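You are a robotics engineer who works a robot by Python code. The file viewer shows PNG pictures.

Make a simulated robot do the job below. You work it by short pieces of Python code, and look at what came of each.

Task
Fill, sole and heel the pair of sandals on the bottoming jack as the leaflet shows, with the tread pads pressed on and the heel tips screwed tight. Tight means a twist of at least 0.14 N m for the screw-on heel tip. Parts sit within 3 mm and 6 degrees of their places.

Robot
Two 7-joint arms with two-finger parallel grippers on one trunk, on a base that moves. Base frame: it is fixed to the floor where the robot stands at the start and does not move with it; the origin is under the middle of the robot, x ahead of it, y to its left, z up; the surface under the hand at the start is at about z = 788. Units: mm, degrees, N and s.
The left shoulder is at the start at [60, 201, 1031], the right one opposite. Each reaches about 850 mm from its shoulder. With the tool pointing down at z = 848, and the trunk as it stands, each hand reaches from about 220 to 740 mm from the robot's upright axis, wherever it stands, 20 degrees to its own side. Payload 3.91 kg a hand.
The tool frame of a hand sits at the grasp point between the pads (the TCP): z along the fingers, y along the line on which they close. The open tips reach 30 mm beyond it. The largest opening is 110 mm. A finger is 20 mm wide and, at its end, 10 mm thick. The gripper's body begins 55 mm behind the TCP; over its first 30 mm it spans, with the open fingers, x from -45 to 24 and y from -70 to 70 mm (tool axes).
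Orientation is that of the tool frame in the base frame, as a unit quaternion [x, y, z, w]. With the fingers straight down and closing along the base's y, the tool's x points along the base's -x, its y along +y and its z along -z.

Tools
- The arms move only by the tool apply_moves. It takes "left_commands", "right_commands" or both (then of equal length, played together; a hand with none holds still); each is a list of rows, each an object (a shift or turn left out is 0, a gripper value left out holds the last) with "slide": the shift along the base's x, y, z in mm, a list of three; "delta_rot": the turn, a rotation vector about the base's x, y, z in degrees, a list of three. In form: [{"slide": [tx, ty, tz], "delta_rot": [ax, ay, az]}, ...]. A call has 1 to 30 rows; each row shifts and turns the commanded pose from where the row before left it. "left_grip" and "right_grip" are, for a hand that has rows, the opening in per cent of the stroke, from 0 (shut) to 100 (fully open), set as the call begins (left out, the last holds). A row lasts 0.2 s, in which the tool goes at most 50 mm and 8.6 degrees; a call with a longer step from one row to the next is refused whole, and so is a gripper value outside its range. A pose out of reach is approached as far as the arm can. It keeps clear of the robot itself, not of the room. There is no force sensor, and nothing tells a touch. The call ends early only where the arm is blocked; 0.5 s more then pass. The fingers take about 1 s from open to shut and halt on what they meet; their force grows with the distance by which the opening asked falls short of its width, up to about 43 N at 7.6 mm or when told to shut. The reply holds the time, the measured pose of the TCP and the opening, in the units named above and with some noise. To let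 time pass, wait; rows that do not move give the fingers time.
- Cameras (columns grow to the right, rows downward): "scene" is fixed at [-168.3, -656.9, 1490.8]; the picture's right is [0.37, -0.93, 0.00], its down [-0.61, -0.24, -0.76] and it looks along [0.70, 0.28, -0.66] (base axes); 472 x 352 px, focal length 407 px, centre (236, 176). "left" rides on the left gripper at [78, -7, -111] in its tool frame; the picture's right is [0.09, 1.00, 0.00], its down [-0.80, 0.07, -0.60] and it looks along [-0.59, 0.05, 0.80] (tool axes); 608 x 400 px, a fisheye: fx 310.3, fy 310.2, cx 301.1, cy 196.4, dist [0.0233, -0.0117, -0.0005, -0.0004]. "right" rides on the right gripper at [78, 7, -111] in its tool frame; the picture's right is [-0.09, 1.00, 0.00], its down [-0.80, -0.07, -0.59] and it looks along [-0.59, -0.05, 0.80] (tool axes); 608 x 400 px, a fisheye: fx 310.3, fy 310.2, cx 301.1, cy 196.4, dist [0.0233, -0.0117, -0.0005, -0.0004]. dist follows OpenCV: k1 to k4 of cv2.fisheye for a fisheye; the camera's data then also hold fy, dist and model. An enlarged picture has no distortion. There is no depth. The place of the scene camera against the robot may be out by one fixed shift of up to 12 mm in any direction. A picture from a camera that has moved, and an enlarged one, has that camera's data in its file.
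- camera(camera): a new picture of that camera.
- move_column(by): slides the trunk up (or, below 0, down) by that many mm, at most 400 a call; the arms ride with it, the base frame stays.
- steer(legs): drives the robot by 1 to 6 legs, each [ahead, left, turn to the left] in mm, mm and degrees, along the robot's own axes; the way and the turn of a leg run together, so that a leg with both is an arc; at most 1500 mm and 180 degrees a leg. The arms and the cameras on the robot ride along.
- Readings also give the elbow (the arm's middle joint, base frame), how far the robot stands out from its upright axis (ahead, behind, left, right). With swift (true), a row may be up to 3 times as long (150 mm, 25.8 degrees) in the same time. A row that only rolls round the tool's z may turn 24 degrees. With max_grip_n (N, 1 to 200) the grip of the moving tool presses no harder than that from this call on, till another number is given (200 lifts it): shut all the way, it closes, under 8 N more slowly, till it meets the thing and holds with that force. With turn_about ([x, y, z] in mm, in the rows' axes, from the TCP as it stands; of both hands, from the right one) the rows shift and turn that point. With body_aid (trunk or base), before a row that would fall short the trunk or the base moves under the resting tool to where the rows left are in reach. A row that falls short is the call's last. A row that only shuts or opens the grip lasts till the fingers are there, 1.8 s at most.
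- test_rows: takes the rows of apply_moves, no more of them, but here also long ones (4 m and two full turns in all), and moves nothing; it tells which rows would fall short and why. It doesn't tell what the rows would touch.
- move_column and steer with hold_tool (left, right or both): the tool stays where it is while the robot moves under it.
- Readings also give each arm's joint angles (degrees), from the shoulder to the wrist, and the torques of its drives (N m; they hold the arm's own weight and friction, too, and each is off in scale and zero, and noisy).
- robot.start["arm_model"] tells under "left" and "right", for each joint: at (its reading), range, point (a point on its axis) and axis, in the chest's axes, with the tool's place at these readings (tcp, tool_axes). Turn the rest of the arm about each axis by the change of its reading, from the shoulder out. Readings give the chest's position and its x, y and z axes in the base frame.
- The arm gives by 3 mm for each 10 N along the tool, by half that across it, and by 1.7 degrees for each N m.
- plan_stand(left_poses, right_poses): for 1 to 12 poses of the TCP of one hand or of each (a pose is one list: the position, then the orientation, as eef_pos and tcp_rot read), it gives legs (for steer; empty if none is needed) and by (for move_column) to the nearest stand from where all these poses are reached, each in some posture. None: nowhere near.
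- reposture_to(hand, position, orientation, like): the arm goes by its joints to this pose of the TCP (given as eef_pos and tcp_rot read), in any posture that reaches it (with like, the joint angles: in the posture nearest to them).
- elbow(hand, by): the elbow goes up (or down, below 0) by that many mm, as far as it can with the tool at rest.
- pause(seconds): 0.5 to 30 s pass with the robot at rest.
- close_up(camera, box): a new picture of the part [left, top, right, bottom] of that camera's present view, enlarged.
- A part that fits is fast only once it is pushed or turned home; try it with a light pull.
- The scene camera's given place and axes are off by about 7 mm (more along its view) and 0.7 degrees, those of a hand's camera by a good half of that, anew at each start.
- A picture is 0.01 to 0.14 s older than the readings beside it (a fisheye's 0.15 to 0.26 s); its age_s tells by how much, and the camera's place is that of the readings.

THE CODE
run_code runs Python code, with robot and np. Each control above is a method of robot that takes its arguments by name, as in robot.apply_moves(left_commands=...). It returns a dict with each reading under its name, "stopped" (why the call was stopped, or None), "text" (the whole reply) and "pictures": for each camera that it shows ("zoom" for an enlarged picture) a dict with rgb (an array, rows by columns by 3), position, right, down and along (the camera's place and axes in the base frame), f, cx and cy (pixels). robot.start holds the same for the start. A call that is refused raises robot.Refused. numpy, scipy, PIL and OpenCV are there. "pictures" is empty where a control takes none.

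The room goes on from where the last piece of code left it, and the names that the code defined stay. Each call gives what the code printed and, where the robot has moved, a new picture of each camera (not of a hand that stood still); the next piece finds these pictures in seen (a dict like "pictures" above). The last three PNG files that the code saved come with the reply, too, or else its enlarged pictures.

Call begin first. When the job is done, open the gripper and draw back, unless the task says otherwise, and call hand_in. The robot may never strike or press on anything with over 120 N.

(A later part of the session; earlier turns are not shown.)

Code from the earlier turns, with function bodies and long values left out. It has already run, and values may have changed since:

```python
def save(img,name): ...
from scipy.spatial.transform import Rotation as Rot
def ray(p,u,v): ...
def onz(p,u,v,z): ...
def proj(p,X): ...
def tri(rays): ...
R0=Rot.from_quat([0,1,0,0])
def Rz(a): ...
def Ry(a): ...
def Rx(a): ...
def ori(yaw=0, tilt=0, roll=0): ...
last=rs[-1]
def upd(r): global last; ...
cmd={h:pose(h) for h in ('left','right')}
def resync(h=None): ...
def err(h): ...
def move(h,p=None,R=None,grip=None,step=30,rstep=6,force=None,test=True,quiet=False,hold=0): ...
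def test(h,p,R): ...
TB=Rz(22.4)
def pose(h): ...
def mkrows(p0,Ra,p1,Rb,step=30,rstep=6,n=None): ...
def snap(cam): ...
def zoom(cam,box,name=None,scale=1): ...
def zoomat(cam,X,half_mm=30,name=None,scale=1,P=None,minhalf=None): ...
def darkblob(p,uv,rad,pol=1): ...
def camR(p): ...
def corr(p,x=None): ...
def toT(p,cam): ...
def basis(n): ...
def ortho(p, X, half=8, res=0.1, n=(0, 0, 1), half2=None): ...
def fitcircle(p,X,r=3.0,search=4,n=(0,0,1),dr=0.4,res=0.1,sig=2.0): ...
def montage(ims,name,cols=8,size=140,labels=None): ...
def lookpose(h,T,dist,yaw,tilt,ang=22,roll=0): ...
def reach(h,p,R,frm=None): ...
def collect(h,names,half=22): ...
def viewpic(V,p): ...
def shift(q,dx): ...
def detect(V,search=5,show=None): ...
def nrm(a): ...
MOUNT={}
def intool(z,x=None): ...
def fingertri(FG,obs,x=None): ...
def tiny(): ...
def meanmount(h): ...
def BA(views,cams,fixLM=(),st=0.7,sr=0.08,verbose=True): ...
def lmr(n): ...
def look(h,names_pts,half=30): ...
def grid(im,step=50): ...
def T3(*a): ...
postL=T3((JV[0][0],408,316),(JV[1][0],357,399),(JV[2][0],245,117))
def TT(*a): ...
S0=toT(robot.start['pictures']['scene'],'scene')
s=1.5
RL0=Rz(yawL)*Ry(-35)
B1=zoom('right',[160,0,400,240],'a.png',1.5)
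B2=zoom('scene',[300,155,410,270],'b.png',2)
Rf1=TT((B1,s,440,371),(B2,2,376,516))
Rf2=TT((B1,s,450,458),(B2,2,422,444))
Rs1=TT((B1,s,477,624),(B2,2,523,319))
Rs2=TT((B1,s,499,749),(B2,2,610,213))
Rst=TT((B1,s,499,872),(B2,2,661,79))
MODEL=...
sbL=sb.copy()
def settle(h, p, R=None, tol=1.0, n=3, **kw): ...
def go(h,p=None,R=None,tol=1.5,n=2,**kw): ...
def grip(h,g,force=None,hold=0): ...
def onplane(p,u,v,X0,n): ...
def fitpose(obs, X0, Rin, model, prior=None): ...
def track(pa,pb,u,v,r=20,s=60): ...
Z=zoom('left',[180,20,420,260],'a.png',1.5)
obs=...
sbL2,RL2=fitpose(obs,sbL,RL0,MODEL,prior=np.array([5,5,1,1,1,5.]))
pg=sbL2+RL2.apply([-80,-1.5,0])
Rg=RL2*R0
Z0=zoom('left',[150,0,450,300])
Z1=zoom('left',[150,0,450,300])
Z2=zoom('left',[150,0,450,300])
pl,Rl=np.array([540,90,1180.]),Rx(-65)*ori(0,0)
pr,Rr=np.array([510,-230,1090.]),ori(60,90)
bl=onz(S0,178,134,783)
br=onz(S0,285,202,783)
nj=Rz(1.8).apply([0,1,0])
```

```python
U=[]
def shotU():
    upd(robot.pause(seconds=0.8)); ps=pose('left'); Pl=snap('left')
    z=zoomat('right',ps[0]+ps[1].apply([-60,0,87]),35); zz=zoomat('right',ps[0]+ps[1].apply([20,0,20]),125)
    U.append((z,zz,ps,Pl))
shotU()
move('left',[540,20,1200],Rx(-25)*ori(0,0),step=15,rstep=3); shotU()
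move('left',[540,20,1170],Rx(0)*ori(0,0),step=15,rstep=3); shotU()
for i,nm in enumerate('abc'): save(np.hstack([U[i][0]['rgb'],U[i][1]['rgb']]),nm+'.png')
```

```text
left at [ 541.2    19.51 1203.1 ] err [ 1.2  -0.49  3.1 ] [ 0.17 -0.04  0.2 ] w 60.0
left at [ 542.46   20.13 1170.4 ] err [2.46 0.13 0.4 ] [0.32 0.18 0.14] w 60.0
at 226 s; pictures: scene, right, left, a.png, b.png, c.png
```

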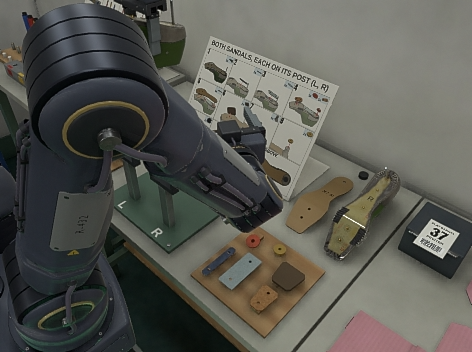

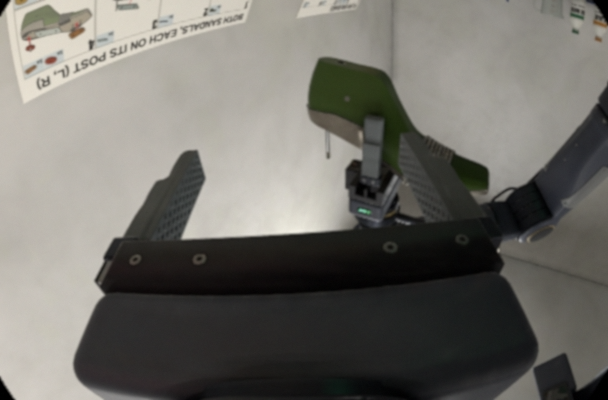

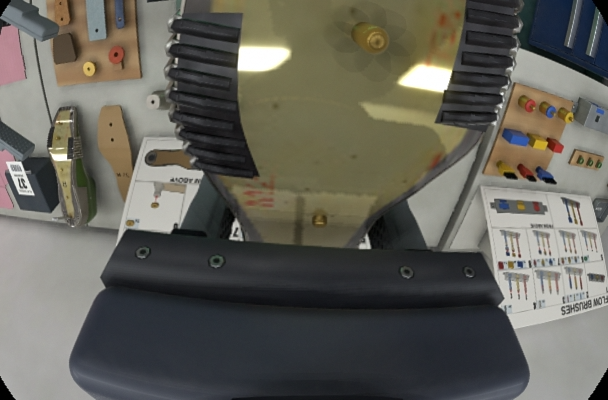

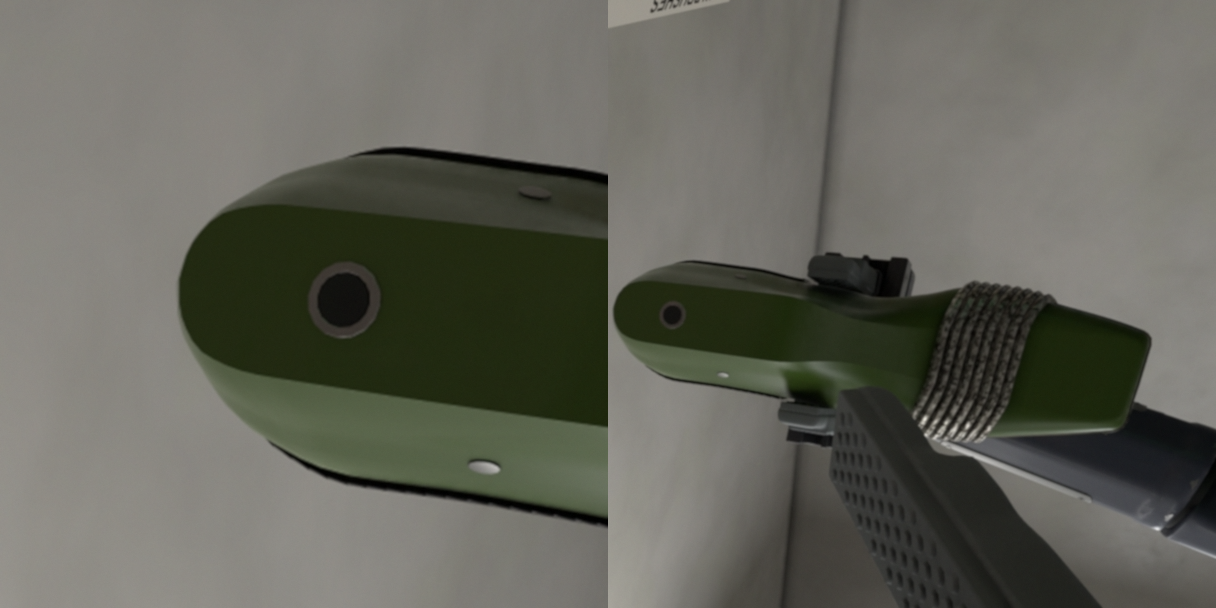

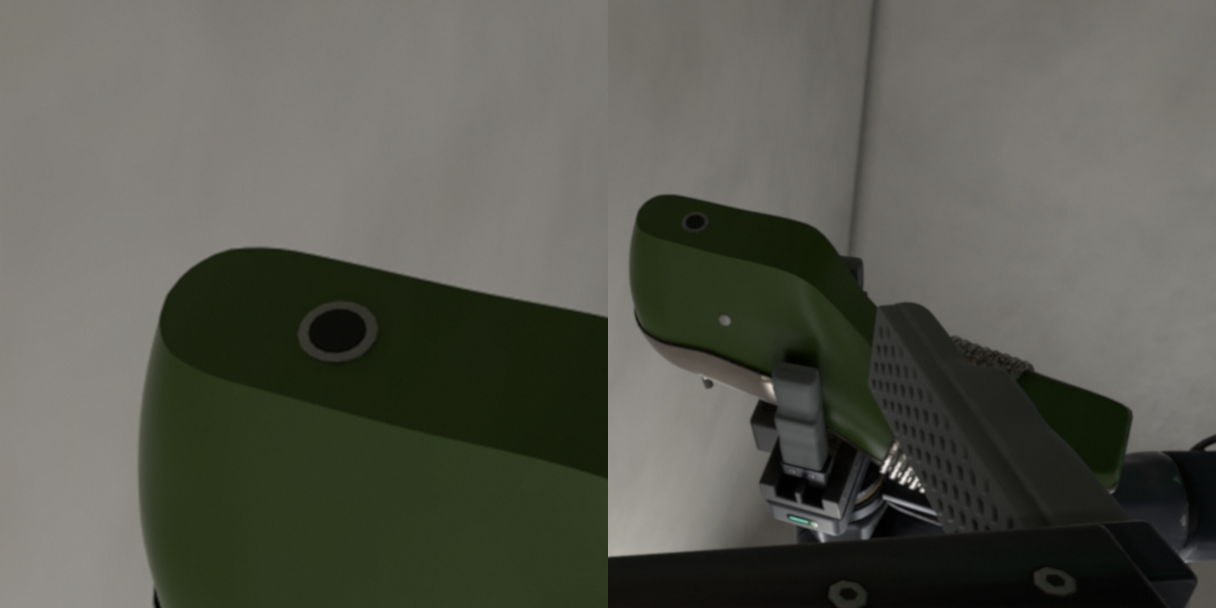

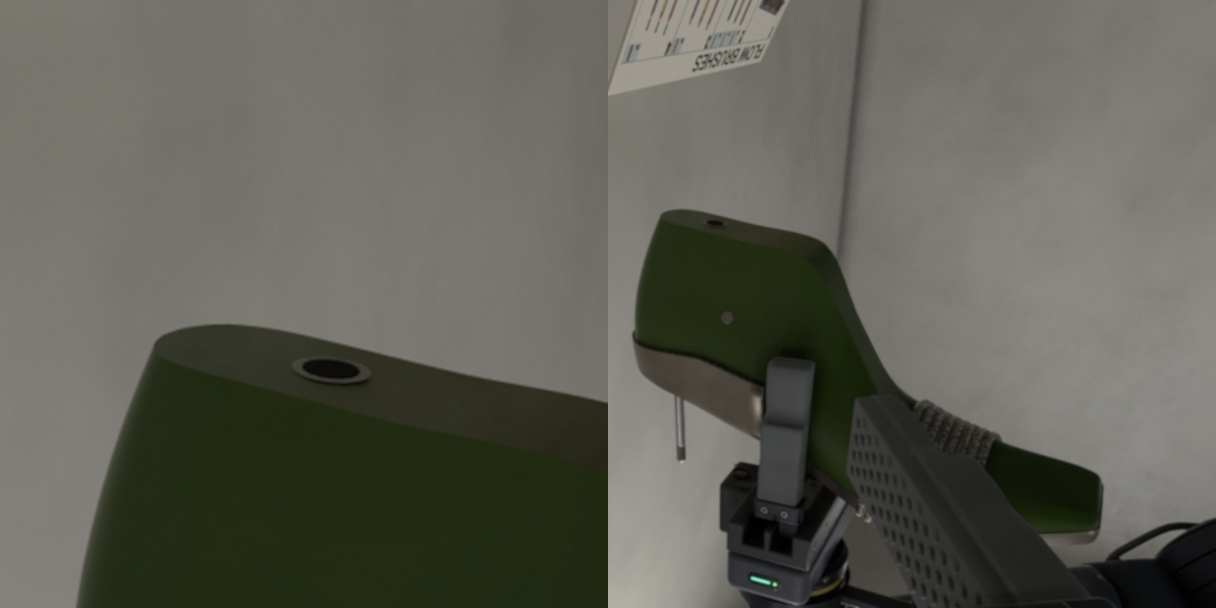

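```python
def rayT(p,u,v,ps):
    o,d=ray(p,u,v); return ps[1].inv().apply(o-ps[0]),ps[1].inv().apply(d)
# better tool pose: average of the tool reading and the pose implied by its camera reading
def toolfromcam(P):
    m=MOUNT[P['cam']]; R=Rot.from_matrix(P['raw'][1]@m[1].T); return P['raw'][0]-R.apply(m[0]),R
def avgpose(a,b): return (a[0]+b[0])/2,Rot.from_rotvec(0.5*(b[1]*a[1].inv()).as_rotvec())*a[1]
PS=[avgpose(u[2],toolfromcam(u[3])) for u in U]
for u in U: print(u[2][0]-toolfromcam(u[3])[0])
sock,e=tri([rayT(U[i][0],*uv,PS[i]) for i,uv in enumerate([(344,300),(338,331),(331,370)])]); print('socket',sock,e)
riv,e=tri([rayT(U[0][0],484,467,PS[0]),rayT(U[1][1],117,320,PS[1]),rayT(U[2][1],119,318,PS[2])]); print('rivet',riv,e)
stT,e=tri([rayT(U[1][1],99.5,386,PS[1]),rayT(U[2][1],74,461,PS[2])]); print('st',stT,e)
o,d=rayT(U[0][0],318,300,PS[0]); a=o+d*(sock[2]-o[2])/d[2]; o,d=rayT(U[0][0],370,300,PS[0]); b=o+d*(sock[2]-o[2])/d[2]; print('hole dia',np.linalg.norm(a-b))
for uv in [(180,290),(300,207),(300,385),(600,239),(600,425)]:
    o,d=rayT(U[0][0],*uv,PS[0]); print(uv,o+d*(sock[2]-o[2])/d[2])
# in-hand pose of the last from the hand camera
Zh=zoom('left',[150,0,450,300]); save(Zh['rgb'],'a.png')
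```

```text
[ 1.41 -1.1   0.08]
[0.03 0.23 1.13]
[ 2.86  1.21 -1.79]
socket [-55.92   2.87  80.5 ] [0.21428254738963562, 0.1602330335070551, 0.1936448990227146]
rivet [-38.83 -20.59  42.22] [0.1923671432861295, 0.2087542928604251, 0.25368572180070187]
st [-79.73   5.68 -62.04] [0.6980155179646986, 0.6980155179646744]
hole dia 9.288629666367328
(180, 290) [-86.17   1.32  80.5 ]
(300, 207) [-66.33  16.86  80.5 ]
(300, 385) [-61.04 -11.73  80.5 ]
(600, 239) [-14.48  16.53  80.5 ]
(600, 425) [ -8.63 -11.6   80.5 ]
at 226 s; pictures: a.png
```

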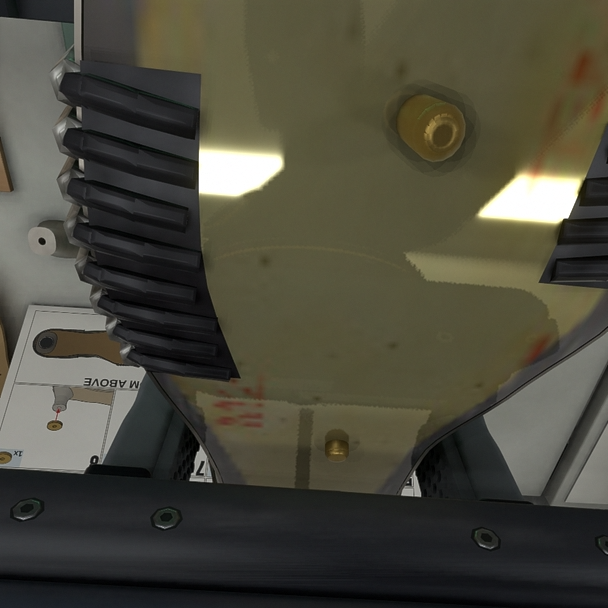

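```python
def picT(p,ps):
    q=dict(p); q['position']=ps[1].inv().apply(p['position']-ps[0])
    for k in ('right','down','along'): q[k]=ps[1].inv().apply(p[k])
    return q
ZhT=intool(Zh)
MODEL['strapf']=RL0.inv().apply(np.array([671.27,311.54,832.68])-sbL); MODEL['strap2']=RL0.inv().apply(np.array([684.6,356.56,843.93])-sbL)
obs=[(ZhT,'f2',443,134),(ZhT,'s1',337,454),(ZhT,'strap',240,378),(ZhT,'strapf',202,74),(ZhT,'strap2',540,283),(picT(U[2][1],PS[2]),'st',74,461)]
Xh_,Rh_=fitpose(obs,np.array([-80,1.5,0]),R0.inv(),MODEL)
print(Xh_,'socket in last frame',Rh_.inv().apply(sock-Xh_),'rivet',Rh_.inv().apply(riv-Xh_))
pr2,Rr2=np.array([585,-150,905.]),ori(80,55)
print(reach('right',[560,-200,1020],Rr2),reach('right',pr2,Rr2))
```

```text
fit shift [-0.47  1.21 -2.7 ] rot [ 2.07 -1.32 -0.49] res [0.69 0.05 0.38 0.36 0.57 0.5 ]
[-80.47   2.71  -2.7 ] socket in last frame [-26.45   3.37 -82.55] rivet [-42.86 -21.32 -44.75]
(True, 'every row is in reach') (True, 'every row is in reach')
at 226 s; pictures: scene
```

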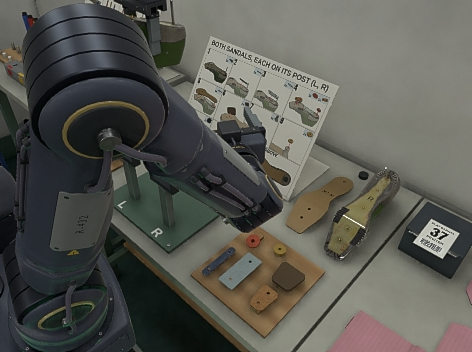

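```python
go('right',[560,-200,1020],Rr2); go('right',pr2,Rr2,step=15)
RJ=Rz(1.8)
Rp=RJ*Ry(-0.6)*R0
def tcp_for(X,ptool,R): return np.asarray(X)-R.apply(ptool)
hv=tcp_for(postL+[0,0,25],sock,Rp); print(hv)
go('left',hv+[0,0,70],Rp,step=20); go('left',hv,Rp,step=12,tol=1.0)
upd(robot.pause(seconds=0.8))
O1=zoomat('right',postL+[-10,0,35],50); O1b=zoomat('right',postL+[-60,0,60],130)
save(np.hstack([O1['rgb'],O1b['rgb']]),'a.png')
```

```text
right settled [ 560.41 -201.34 1020.5 ] err [ 0.41 -1.34  0.5 ] [-0.14  0.07  0.23]
right settled [ 584.67 -150.24  906.5 ] err [-0.33 -0.24  1.5 ] [-0.03  0.05  0.12]
[562.09   7.76 945.51]
left settled [ 561.78    8.41 1017.8 ] err [-0.31  0.65  2.29] [-0.04  0.13  0.21]
left settled [562.21   8.7  945.3 ] err [ 0.12  0.94 -0.21] [-0.15  0.1  -0.25]
at 238 s; pictures: scene, right, left, a.png
```

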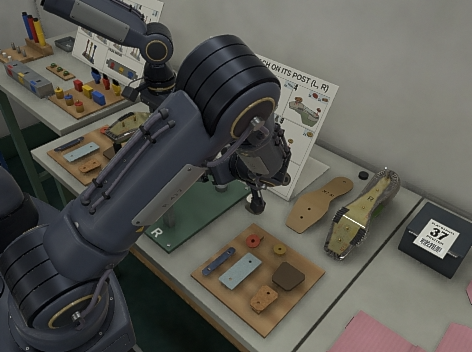

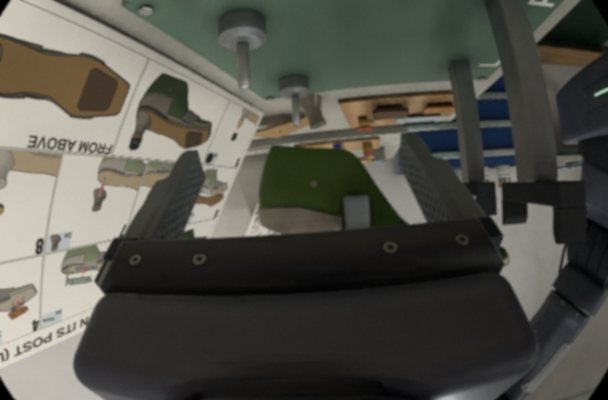

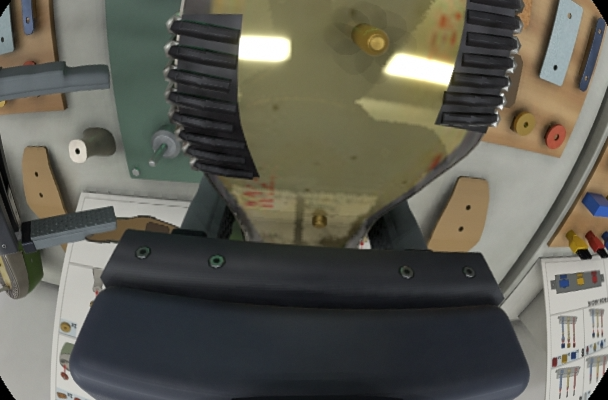

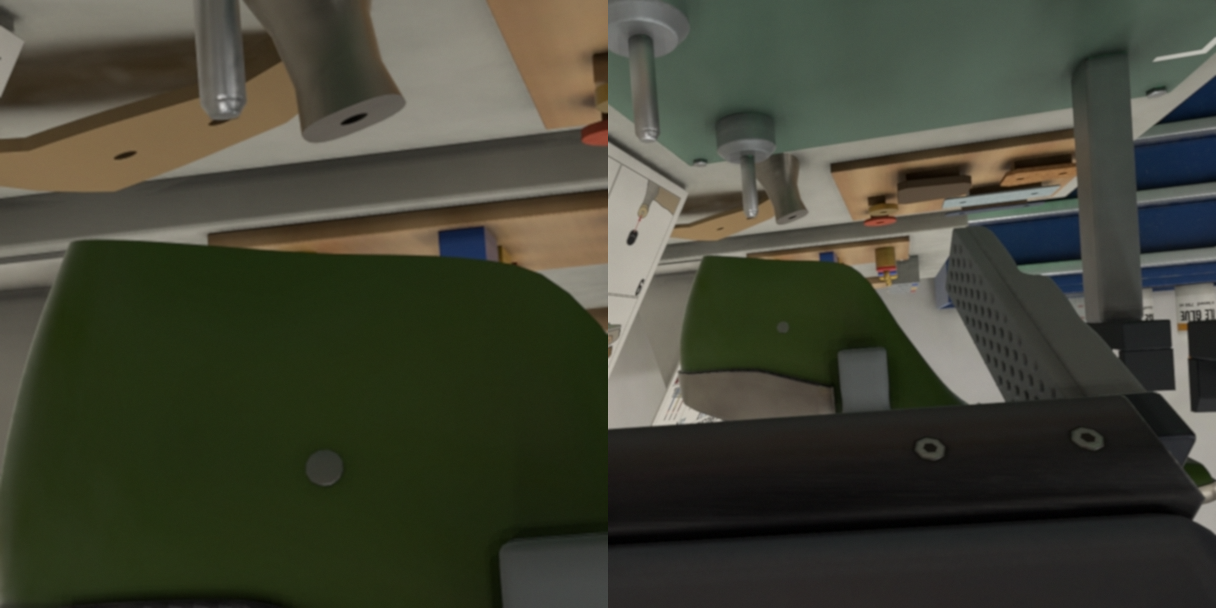

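```python
p2,R2=lookpose('right',[610,5,870],410,52,30); print(p2,reach('right',p2,R2))
go('right',[560,-200,1030],Rr2); go('right',p2,R2); upd(robot.pause(seconds=0.8))
O2=zoomat('right',postL+[-10,0,35],55)
save(O2['rgb'],'a.png')
```

```text
[ 492.36 -156.94 1065.29] (True, 'every row is in reach')
right settled [ 560.01 -202.47 1031.4 ] err [ 0.01 -2.47  1.4 ] [ 0.05 -0.02  0.09]
right settled [ 492.85 -157.36 1065.5 ] err [ 0.49 -0.42  0.21] [-0.22  0.29  0.4 ]
at 244 s; pictures: scene, right, a.png
```

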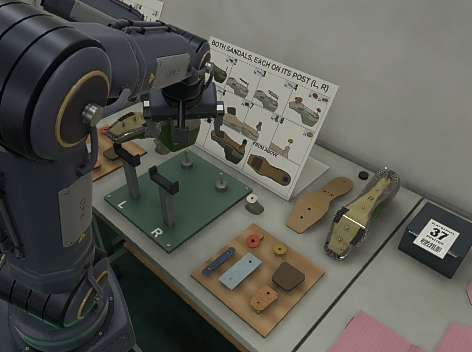

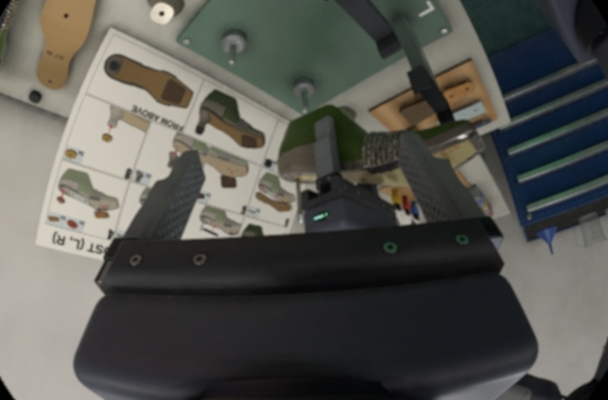

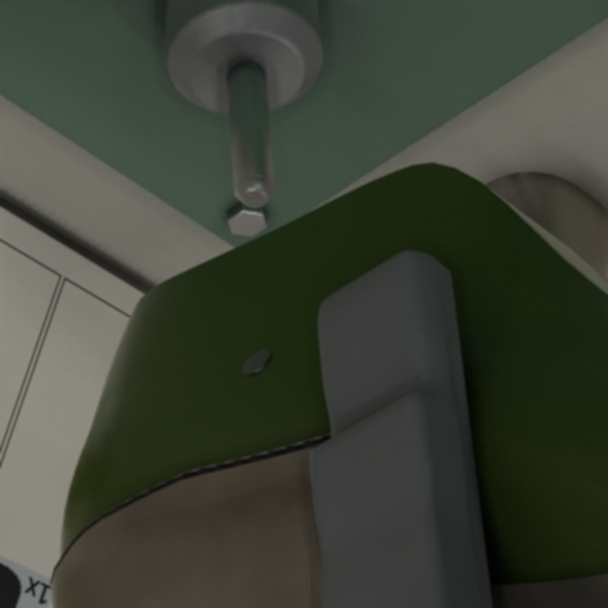

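```python
def anchor(p,u,v,X):
    o,d=ray(p,u,v); q=dict(p); w=np.asarray(X)-o; q['position']=o+(w-d*(w@d)); return q
a1=anchor(O1,225,113,postL); a2=anchor(O2,255,197,postL)
print(a1['position']-O1['position'],a2['position']-O2['position'])
Xr=T3((a1,324,467),(a2,257,362))
Xs=Xr+pose('left')[1].apply(sock-riv); print('socket - post',Xs-postL)
O3=zoomat('scene',postL+[-10,0,40],60,'a.png',2)
print(proj(O3,Xr)*2,proj(O3,postL)*2)
```

```text
[-0.64  0.08 -0.28] [ 0.47 -0.82 -0.42]
[601.6  -12.26 902.03] [0.19 0.19]
socket - post [-0.35 -0.84 23.23]
[525.37 324.35] [532.42 517.  ]
at 244 s; pictures: a.png
```

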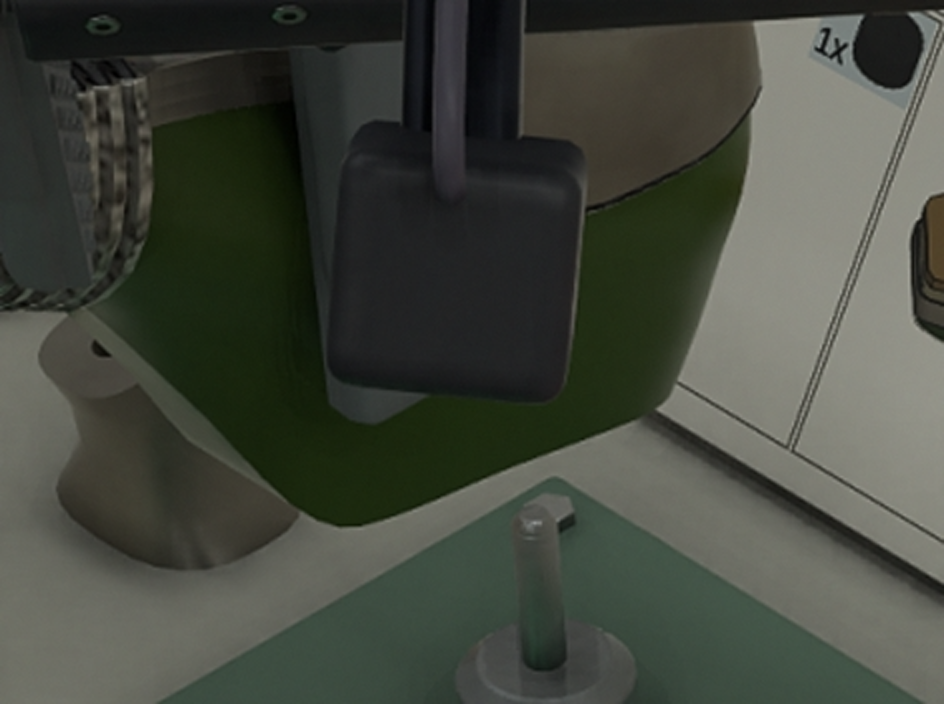

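```python
AM=robot.start['arm_model']
def jac(h,r=None):
    r=r or last; m=AM[h]; q=np.array(r[h+'_joint angles'])-np.array(m['at'])
    P=[np.array(p,float) for p in m['point']]; A=[np.array(a,float)/np.linalg.norm(a) for a in m['axis']]; t=np.array(m['tcp'],float)
    for i in range(7):
        R=Rot.from_rotvec(A[i]*q[i],degrees=True)
        for j in range(i+1,7): P[j]=P[i]+R.apply(P[j]-P[i]); A[j]=R.apply(A[j])
        t=P[i]+R.apply(t-P[i])
    C=TB.as_matrix()@np.array(r['chest axes']).T
    return np.array([np.concatenate([C@np.cross(A[i],t-P[i])/1000,C@A[i]]) for i in range(7)])
def tq(h,n=3):
    a=[np.array(last[h+'_joint torques'])]
    for i in range(n-1): upd(robot.pause(seconds=0.5)); a.append(np.array(last[h+'_joint torques']))
    return np.mean(a,0)
def force(h,t0,t1=None):
    # force of the surroundings on the tool, N
    t1=np.array(last[h+'_joint torques']) if t1 is None else t1
    J=jac(h)[:,:3]; w=1/np.array([0.5,0.7,0.4,0.4,0.1,0.1,0.1])
    return -np.linalg.lstsq(J*w[:,None],(t1-t0)*w,rcond=None)[0]
def rel(h,d=(0,0,0),rot=(0,0,0),**kw):
    kw.setdefault('quiet',True)
    return move(h,cmd[h][0]+np.asarray(d,float),Rot.from_rotvec(rot,degrees=True)*cmd[h][1],**kw)
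def descend(h,steps,fmax=8,dirn=(0,0,-1),t0=None,step=3):
    dirn=np.asarray(dirn,float); tot=0
    if t0 is None: t0=np.array(last[h+'_joint torques'])
    for d in steps:
        rel(h,dirn*d,step=step); tot+=d; F=force(h,t0)
        print('%.1f'%tot,'pos',pose(h)[0],'err',err(h)[0],'F',F)
        if -F@dirn>fmax: print('contact'); return False
    return True
rel('left',(0.3,0.7,-14),step=5)
t0=tq('left')
descend('left',[4,4,3,3,3,4,4],t0=t0)
O2b=zoomat('right',postL+[-60,0,50],130); save(O2b['rgb'],'a.png')
```

```text
4.0 pos [563.19  10.51 926.2 ] err [ 0.8   2.05 -1.31] F [-0.27 -0.2   0.19]
8.0 pos [562.24  10.44 923.5 ] err [-0.14  1.98 -0.01] F [-0.18 -0.19  0.55]
11.0 pos [560.69  11.86 922.8 ] err [-1.7   3.4   2.29] F [ 1.34 -0.56  0.57]
14.0 pos [562.55   9.16 917.2 ] err [ 0.17  0.7  -0.31] F [ 1.76 -1.67  0.34]
17.0 pos [562.1    9.74 914.6 ] err [-0.28  1.27  0.09] F [ 0.79 -1.62  0.04]
21.0 pos [561.11   9.   909.7 ] err [-1.28  0.54 -0.81] F [ 1.32 -2.89 -0.26]
25.0 pos [562.66   9.43 905.4 ] err [ 0.28  0.96 -1.11] F [ 0.7  -1.88  0.68]
at 251 s; pictures: scene, left, a.png
```

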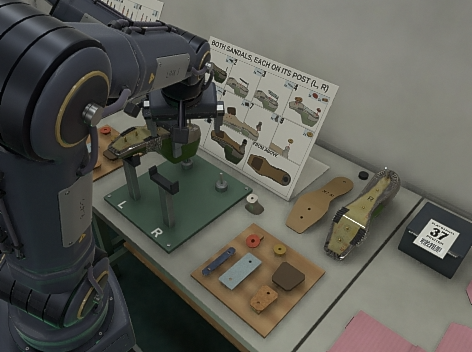

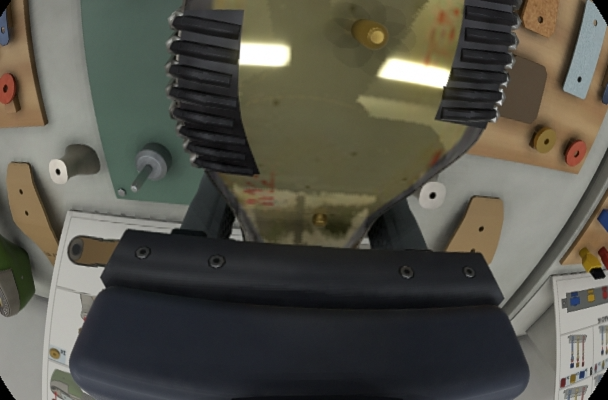

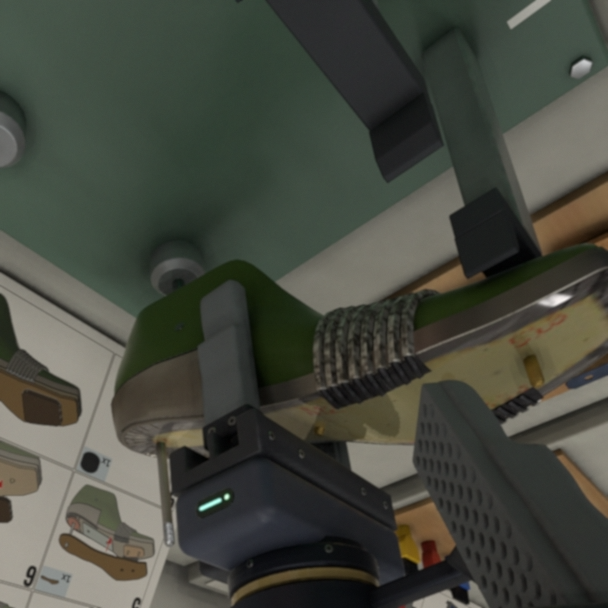

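```python
descend('left',[4,4,3,3,2,2,2],t0=t0,fmax=6)
O2b=zoomat('right',postL+[-90,0,60],130); save(O2b['rgb'],'a.png')
zoomat('scene',postL+[-90,0,70],130,'b.png',2)
```

```text
4.0 pos [562.1    8.44 902.9 ] err [-0.29 -0.03  0.39] F [ 2.07 -4.27  0.61]
8.0 pos [563.48   7.71 900.5 ] err [ 1.09 -0.75  1.99] F [ 1.61 -3.76  2.24]
11.0 pos [564.19   8.87 897.1 ] err [1.8  0.41 1.59] F [ 3.52 -3.02  2.67]
14.0 pos [564.19   8.87 897.  ] err [1.8  0.41 4.49] F [ 4.24 -1.87  9.71]
contact
at 253 s; pictures: scene, left, a.png, b.png
```

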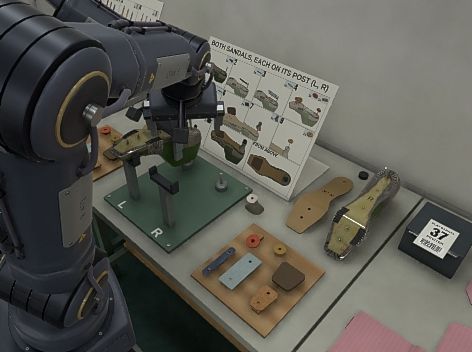

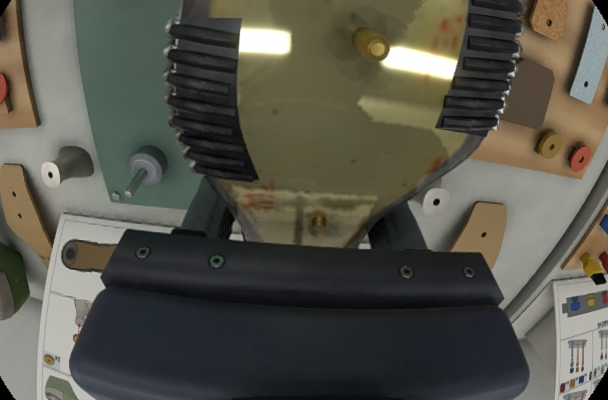

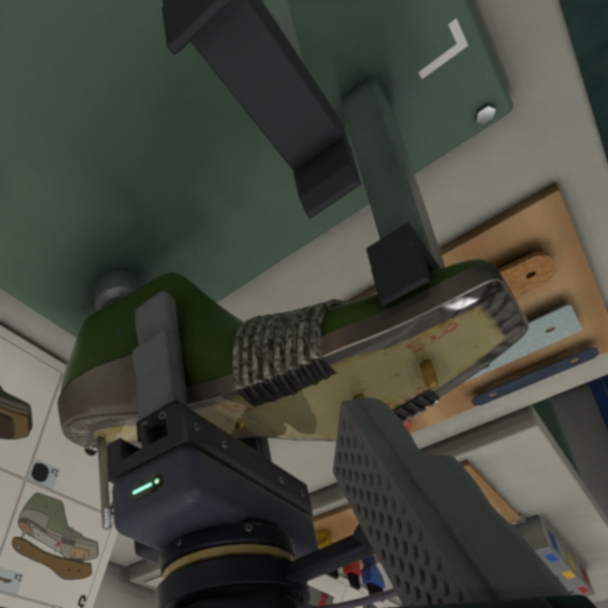

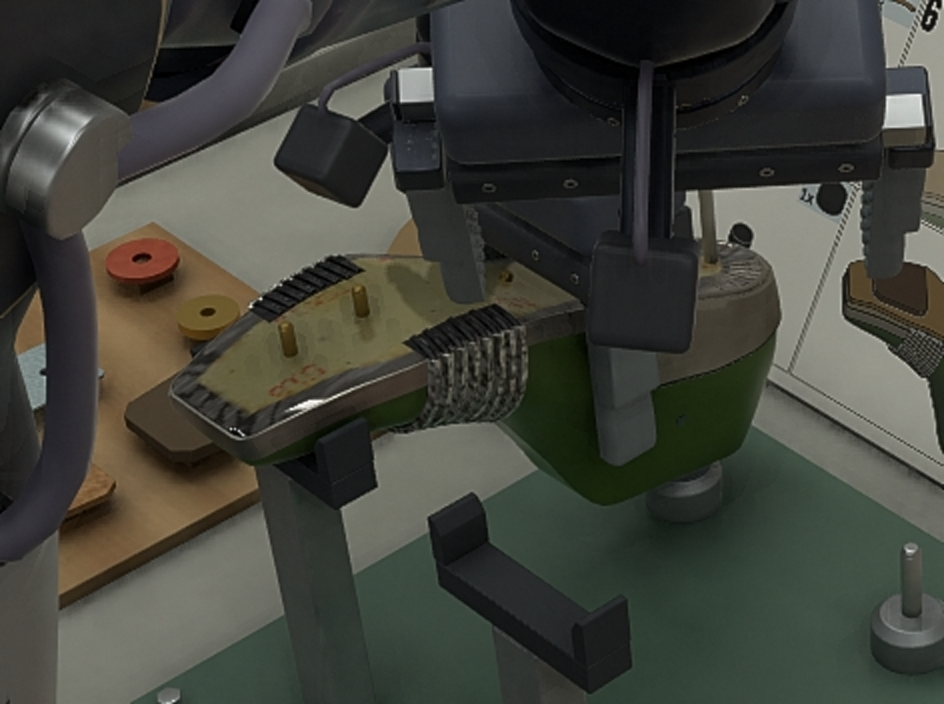

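```python
rel('left',(1,0,2.5))
grip('left',85,hold=3)
rel('left',(0,0,60),step=12)
go('left',[500,10,1060],ori(1.8,0))
go('right',[560,-200,1030],Rr2); go('right',[585,-160,895],ori(80,60),step=15); upd(robot.pause(seconds=0.8))
O1=zoomat('right',postL+[-10,0,-10],50); O1b=zoomat('right',[450,7,930],60)
save(np.hstack([O1['rgb'],O1b['rgb']])[::-1,::-1],'a.png')
K1=zoom('left',[180,0,420,240],'b.png',1.5)
```

```text
left grip -> 93.6 None err [ 0.06  1.94 -0.31] [ 0.21  0.06 -0.02]
left settled [ 499.63    9.62 1060.3 ] err [-0.37 -0.38  0.3 ] [ 0.02 -0.11  0.09]
right settled [ 557.06 -198.72 1029.1 ] err [-2.94  1.28 -0.9 ] [ 0.11  0.14 -0.23]
right settled [ 585.73 -159.64  894.3 ] err [ 0.73  0.36 -0.7 ] [-0.27 -0.15  0.09]
at 264 s; pictures: scene, right, left, a.png, b.png
```

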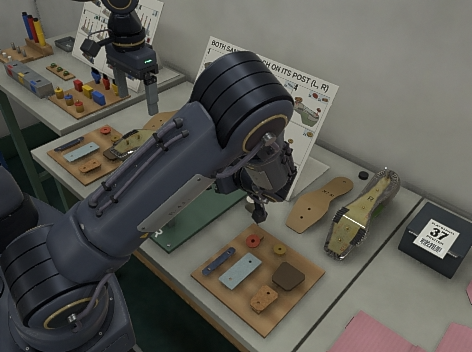

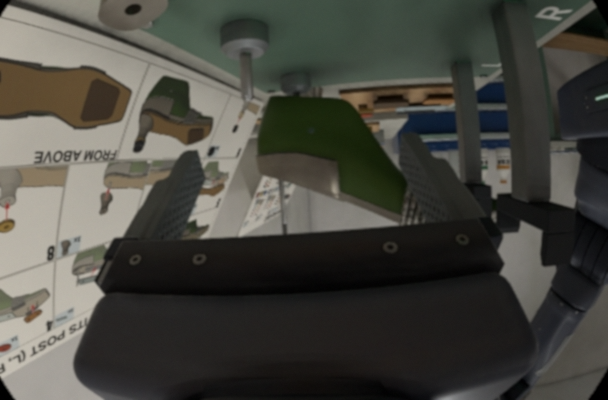

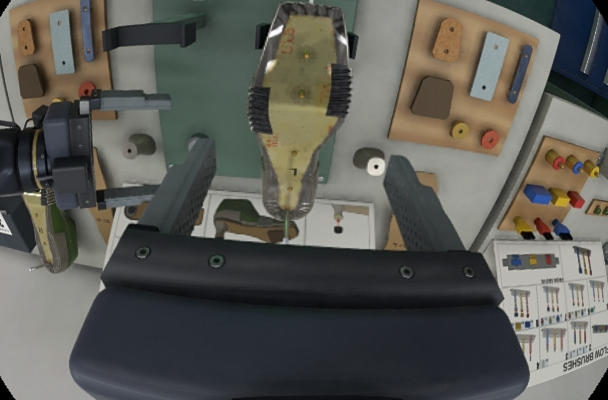

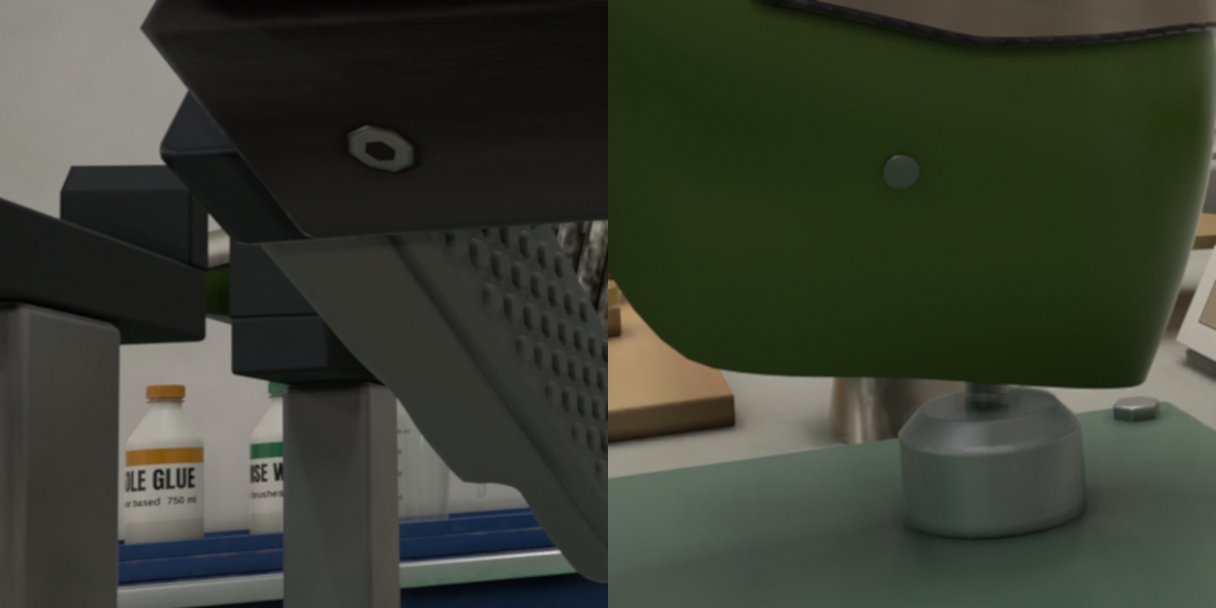

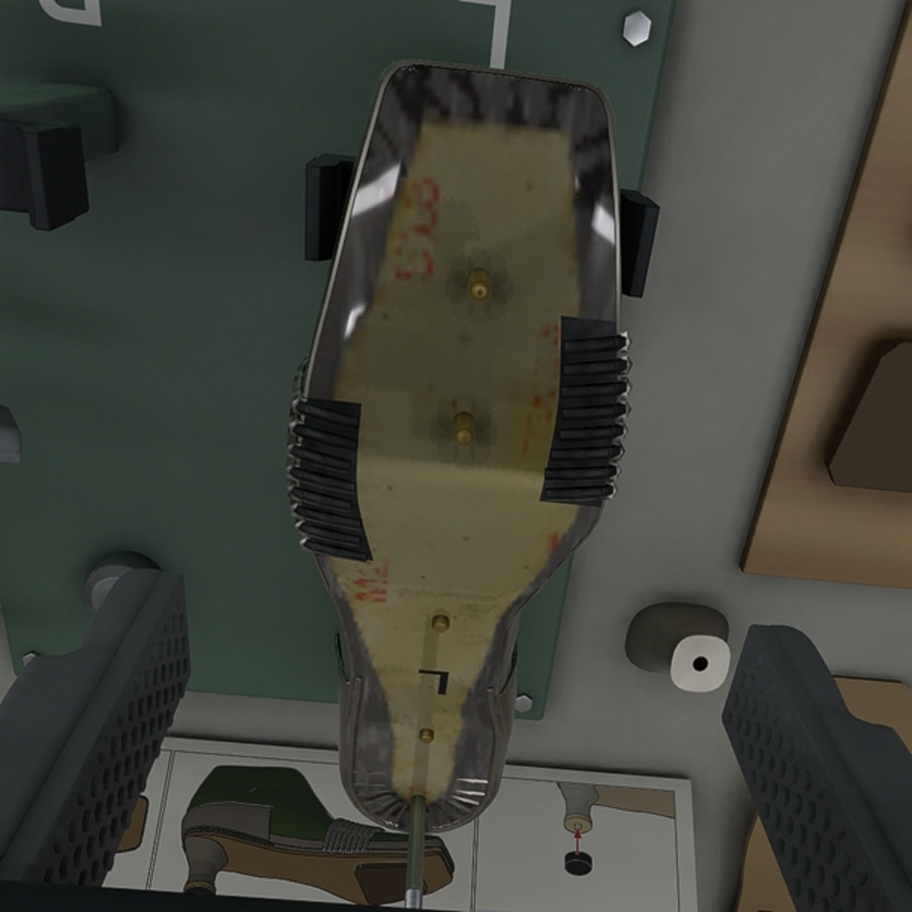

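```python
go('right',[560,-200,1030],Rr2); go('right',[480,-400,1100],ori(0,0))
p2,R2=lookpose('left',[540,10,935],270,-60,25); print(p2,reach('left',p2,R2))
go('left',p2+[0,0,20],R2); upd(robot.pause(seconds=0.8))
K2=zoomat('left',[550,10,935],125,'a.png',1.5)
K3=zoomat('scene',[550,10,935],110,'b.png',2)
```

```text
right settled [ 558.82 -200.37 1031.  ] err [-1.18 -0.37  1.  ] [0.3  0.04 0.21]
right settled [ 478.89 -399.56 1098.9 ] err [-1.11  0.44 -1.1 ] [ 0.    0.   -0.09]
[ 506.13   82.66 1051.5 ] (True, 'every row is in reach')
left settled [ 507.     83.07 1071.7 ] err [0.87 0.41 0.2 ] [0.09 0.08 0.03]
at 276 s; pictures: scene, right, left, a.png, b.png
```

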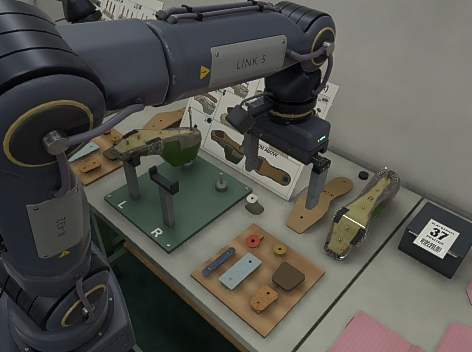

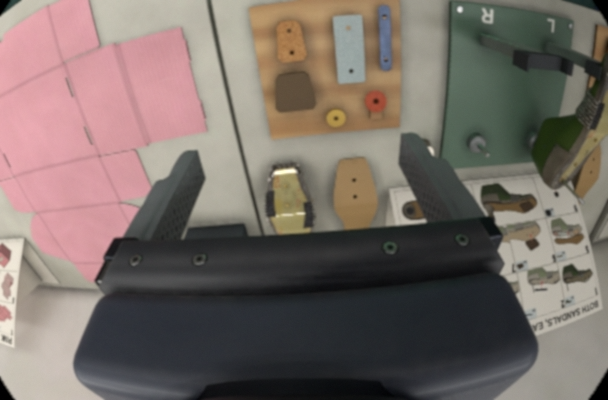

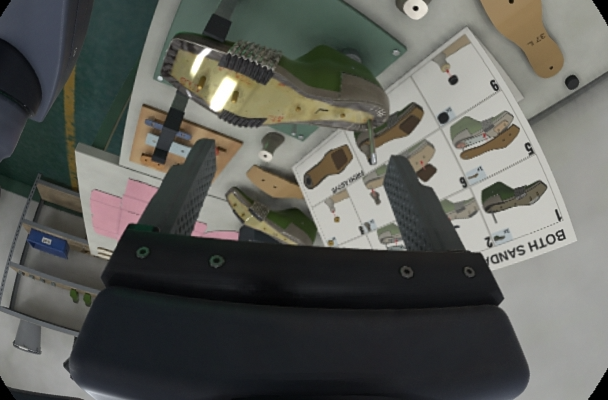

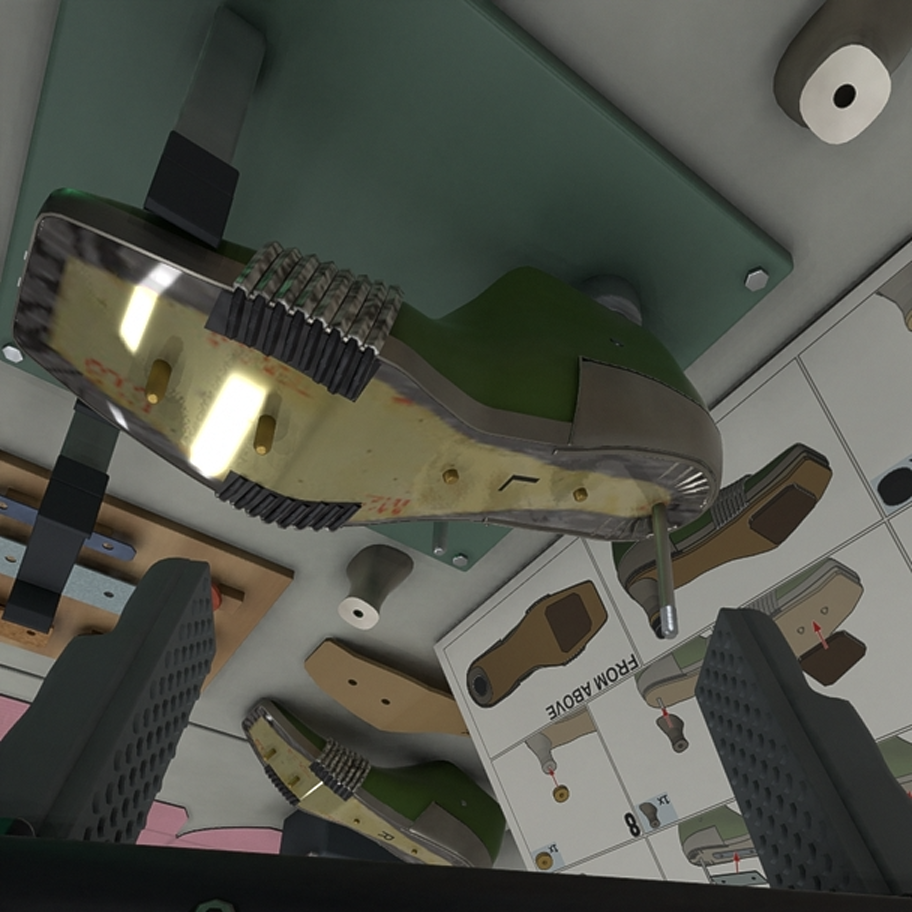

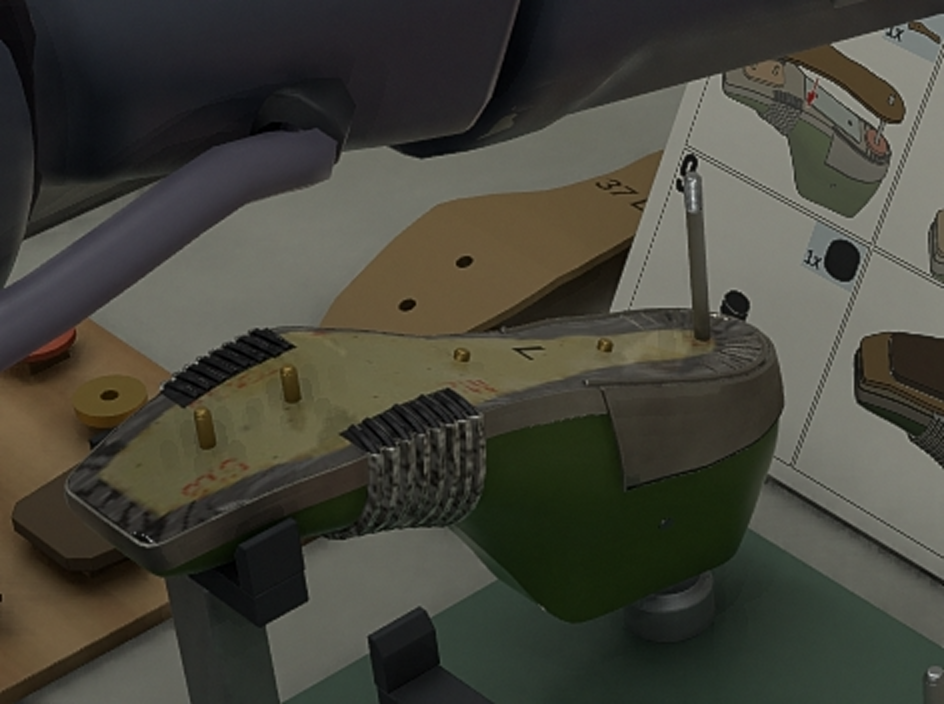

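```python
PL={}
PL['f1']=TT((K1,s,480,292),(K2,s,152,400),(K3,2,201,411))
PL['f2']=TT((K1,s,464,439),(K2,s,262,451),(K3,2,288,369))
PL['s1']=TT((K1,s,440,626),(K2,s,452,479),(K3,2,463,351))
PL['s2']=TT((K1,s,426,738),(K2,s,581,497),(K3,2,606,342))
PL['st']=TT((K2,s,670,635),(K3,2,692,175))
PL['sb']=TT((K1,s,418,799),(K2,s,658,507),(K3,2,704,337))
def kabsch(A,B):
    A=np.array(A);B=np.array(B); R,_=Rot.align_vectors(B-B.mean(0),A-A.mean(0)); t=B.mean(0)-R.apply(A.mean(0)); return t,R,B-(R.apply(A)+t)
ks=['f1','f2','s1','s2','st']
t,R,e=kabsch([MODEL[k] for k in ks],[PL[k] for k in ks]); print(t,R.as_euler('ZYX',degrees=True),e)
```

```text
[456.03   8.57 960.88] [0.97 0.73 0.74]
[486.38   9.44 960.49] [1.02 0.73 0.86]
[547.67  11.53 936.18] [0.63 0.42 0.36]
[602.89  13.15 912.93] [0.84 0.51 0.47]
[643.11  13.87 956.96] [0.09 0.09]
[643.62  14.21 895.28] [0.93 0.59 0.48]
[643.77  14.51 897.15] [1.6  0.09 0.59] [[-0.13 -0.04  0.44]
 [ 0.23 -0.01  0.09]
 [ 0.49  0.12 -0.37]
 [ 0.18 -0.04 -1.08]
 [-0.77 -0.04  0.92]]
at 276 s; pictures: none, as the robot has not moved
```

```python
go('left',[480,200,1100],ori(0,0))
t,R,e=kabsch([MODEL[k] for k in ks],[Rf1,Rf2,Rs1,Rs2,Rst]); print(t,R.as_euler('ZYX',degrees=True),e)
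print('box',onz(B2,735/2,575/2,780),onz(B1,289/1.5,571/1.5,780),onz(B1,346/1.5,730/1.5,780))
sbR=t; RR0=Rz(1.8)*Ry(-35.2)
pg=sbR+RR0.apply([-80,1.5,0]); Rg=RR0*R0; pre=pg-Rg.apply([0,0,75]); print(pg,reach('right',pre,Rg),reach('right',pg,Rg))
go('right',pre+[-20,0,60],Rg,grip=78); go('right',pre,Rg,step=15,tol=1.0); upd(robot.pause(seconds=0.6))
Z=zoom('right',[180,10,420,250],'a.png',1.5)
for k in ('f2','s1','s2','st'): print(k,proj(Z,t+R.apply(MODEL[k]))*1.5)
```

```text
left settled [ 479.83  200.15 1099.1 ] err [-0.17  0.15 -0.9 ] [ 0.07  0.25 -0.09]
[ 854.59 -431.3   882.12] [  1.77 -35.91   0.22] [[ 0.62  0.03  0.04]
 [ 0.35  0.06  0.44]
 [-0.24 -0.12  0.41]
 [-0.    0.06 -1.26]
 [-0.74 -0.02  0.37]]
box [ 772.38 -529.84  780.  ] [ 773.81 -529.32  780.  ] [ 878.95 -526.52  780.  ]
[ 789.2  -431.85  836.01] (True, 'every row is in reach') (True, 'every row is in reach')
right settled [ 726.07 -433.74  957.2 ] err [ 0.08 -0.53 -0.1 ] [-0.05 -0.32  0.01]
right settled [ 747.23 -433.89  899.8 ] err [ 1.23 -0.68  2.5 ] [ 0.24  0.22 -0.1 ]
f2 [384.18  32.49]
s1 [439.63 477.03]
s2 [465.38 681.65]
st [483.6  958.54]
at 286 s; pictures: scene, right, left, a.png
```

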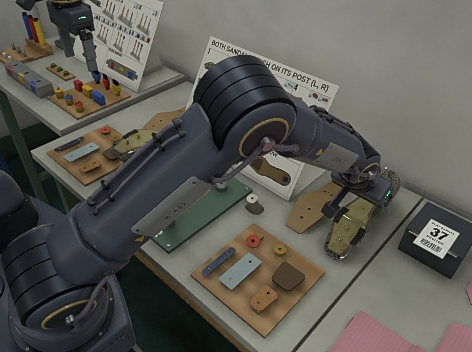

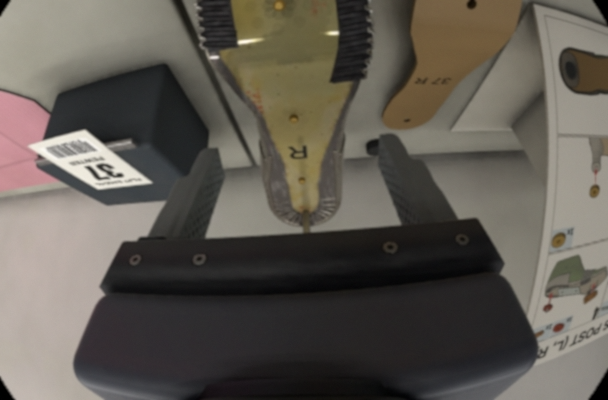

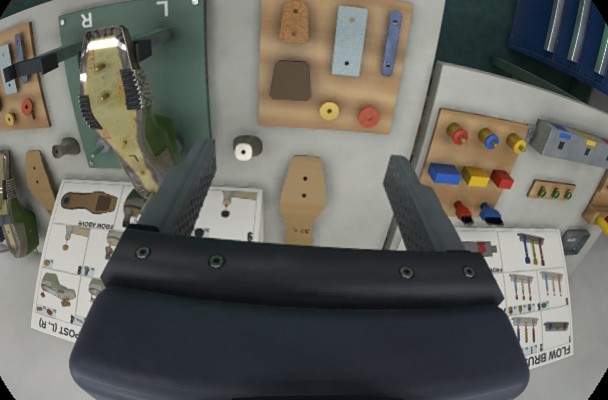

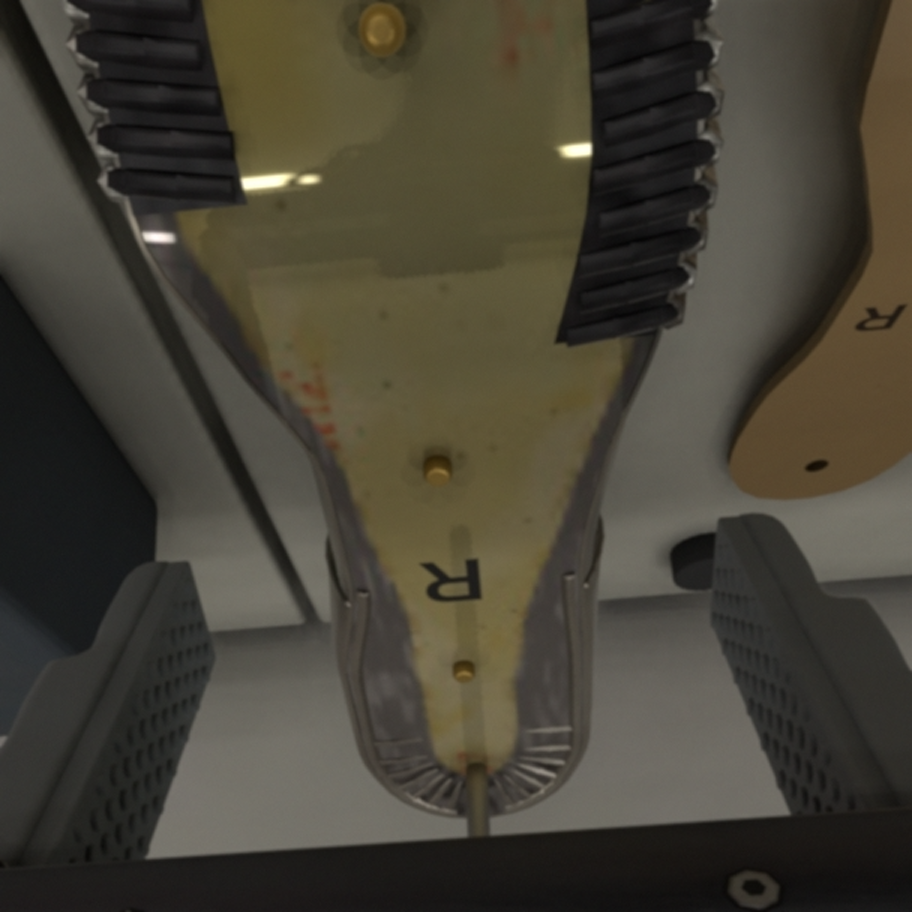

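```python
pg=sbR+RR0.apply([-79,2.3,-1])
go('right',pg-Rg.apply([0,0,35]),Rg,step=12,tol=1.0)
go('right',pg,Rg,step=10,tol=1.0)
grip('right',0,force=200,hold=2)
Z0=zoom('right',[150,0,450,300])
move('right',pg+[-5,0,25],step=5)
upd(robot.pause(seconds=1.5))
Z1=zoom('right',[150,0,450,300])
save(np.hstack([Z0['rgb'],Z1['rgb']]),'a.png')
```

```text
right settled [ 770.27 -432.07  864.6 ] err [-0.14 -0.43  0.23] [-0.01 -0.16  0.17]
right settled [ 790.34 -431.16  836.7 ] err [-0.24 -0.15  0.93] [-0.05  0.05  0.16]
right grip -> 59.5 None err [-0.22  0.07  1.13] [-0.21  0.27  0.13]
right at [ 783.77 -433.86  861.9 ] err [-1.8  -2.85  1.13] [-0.19  0.5  -0.1 ] w 59.5
at 294 s; pictures: scene, right, a.png
```

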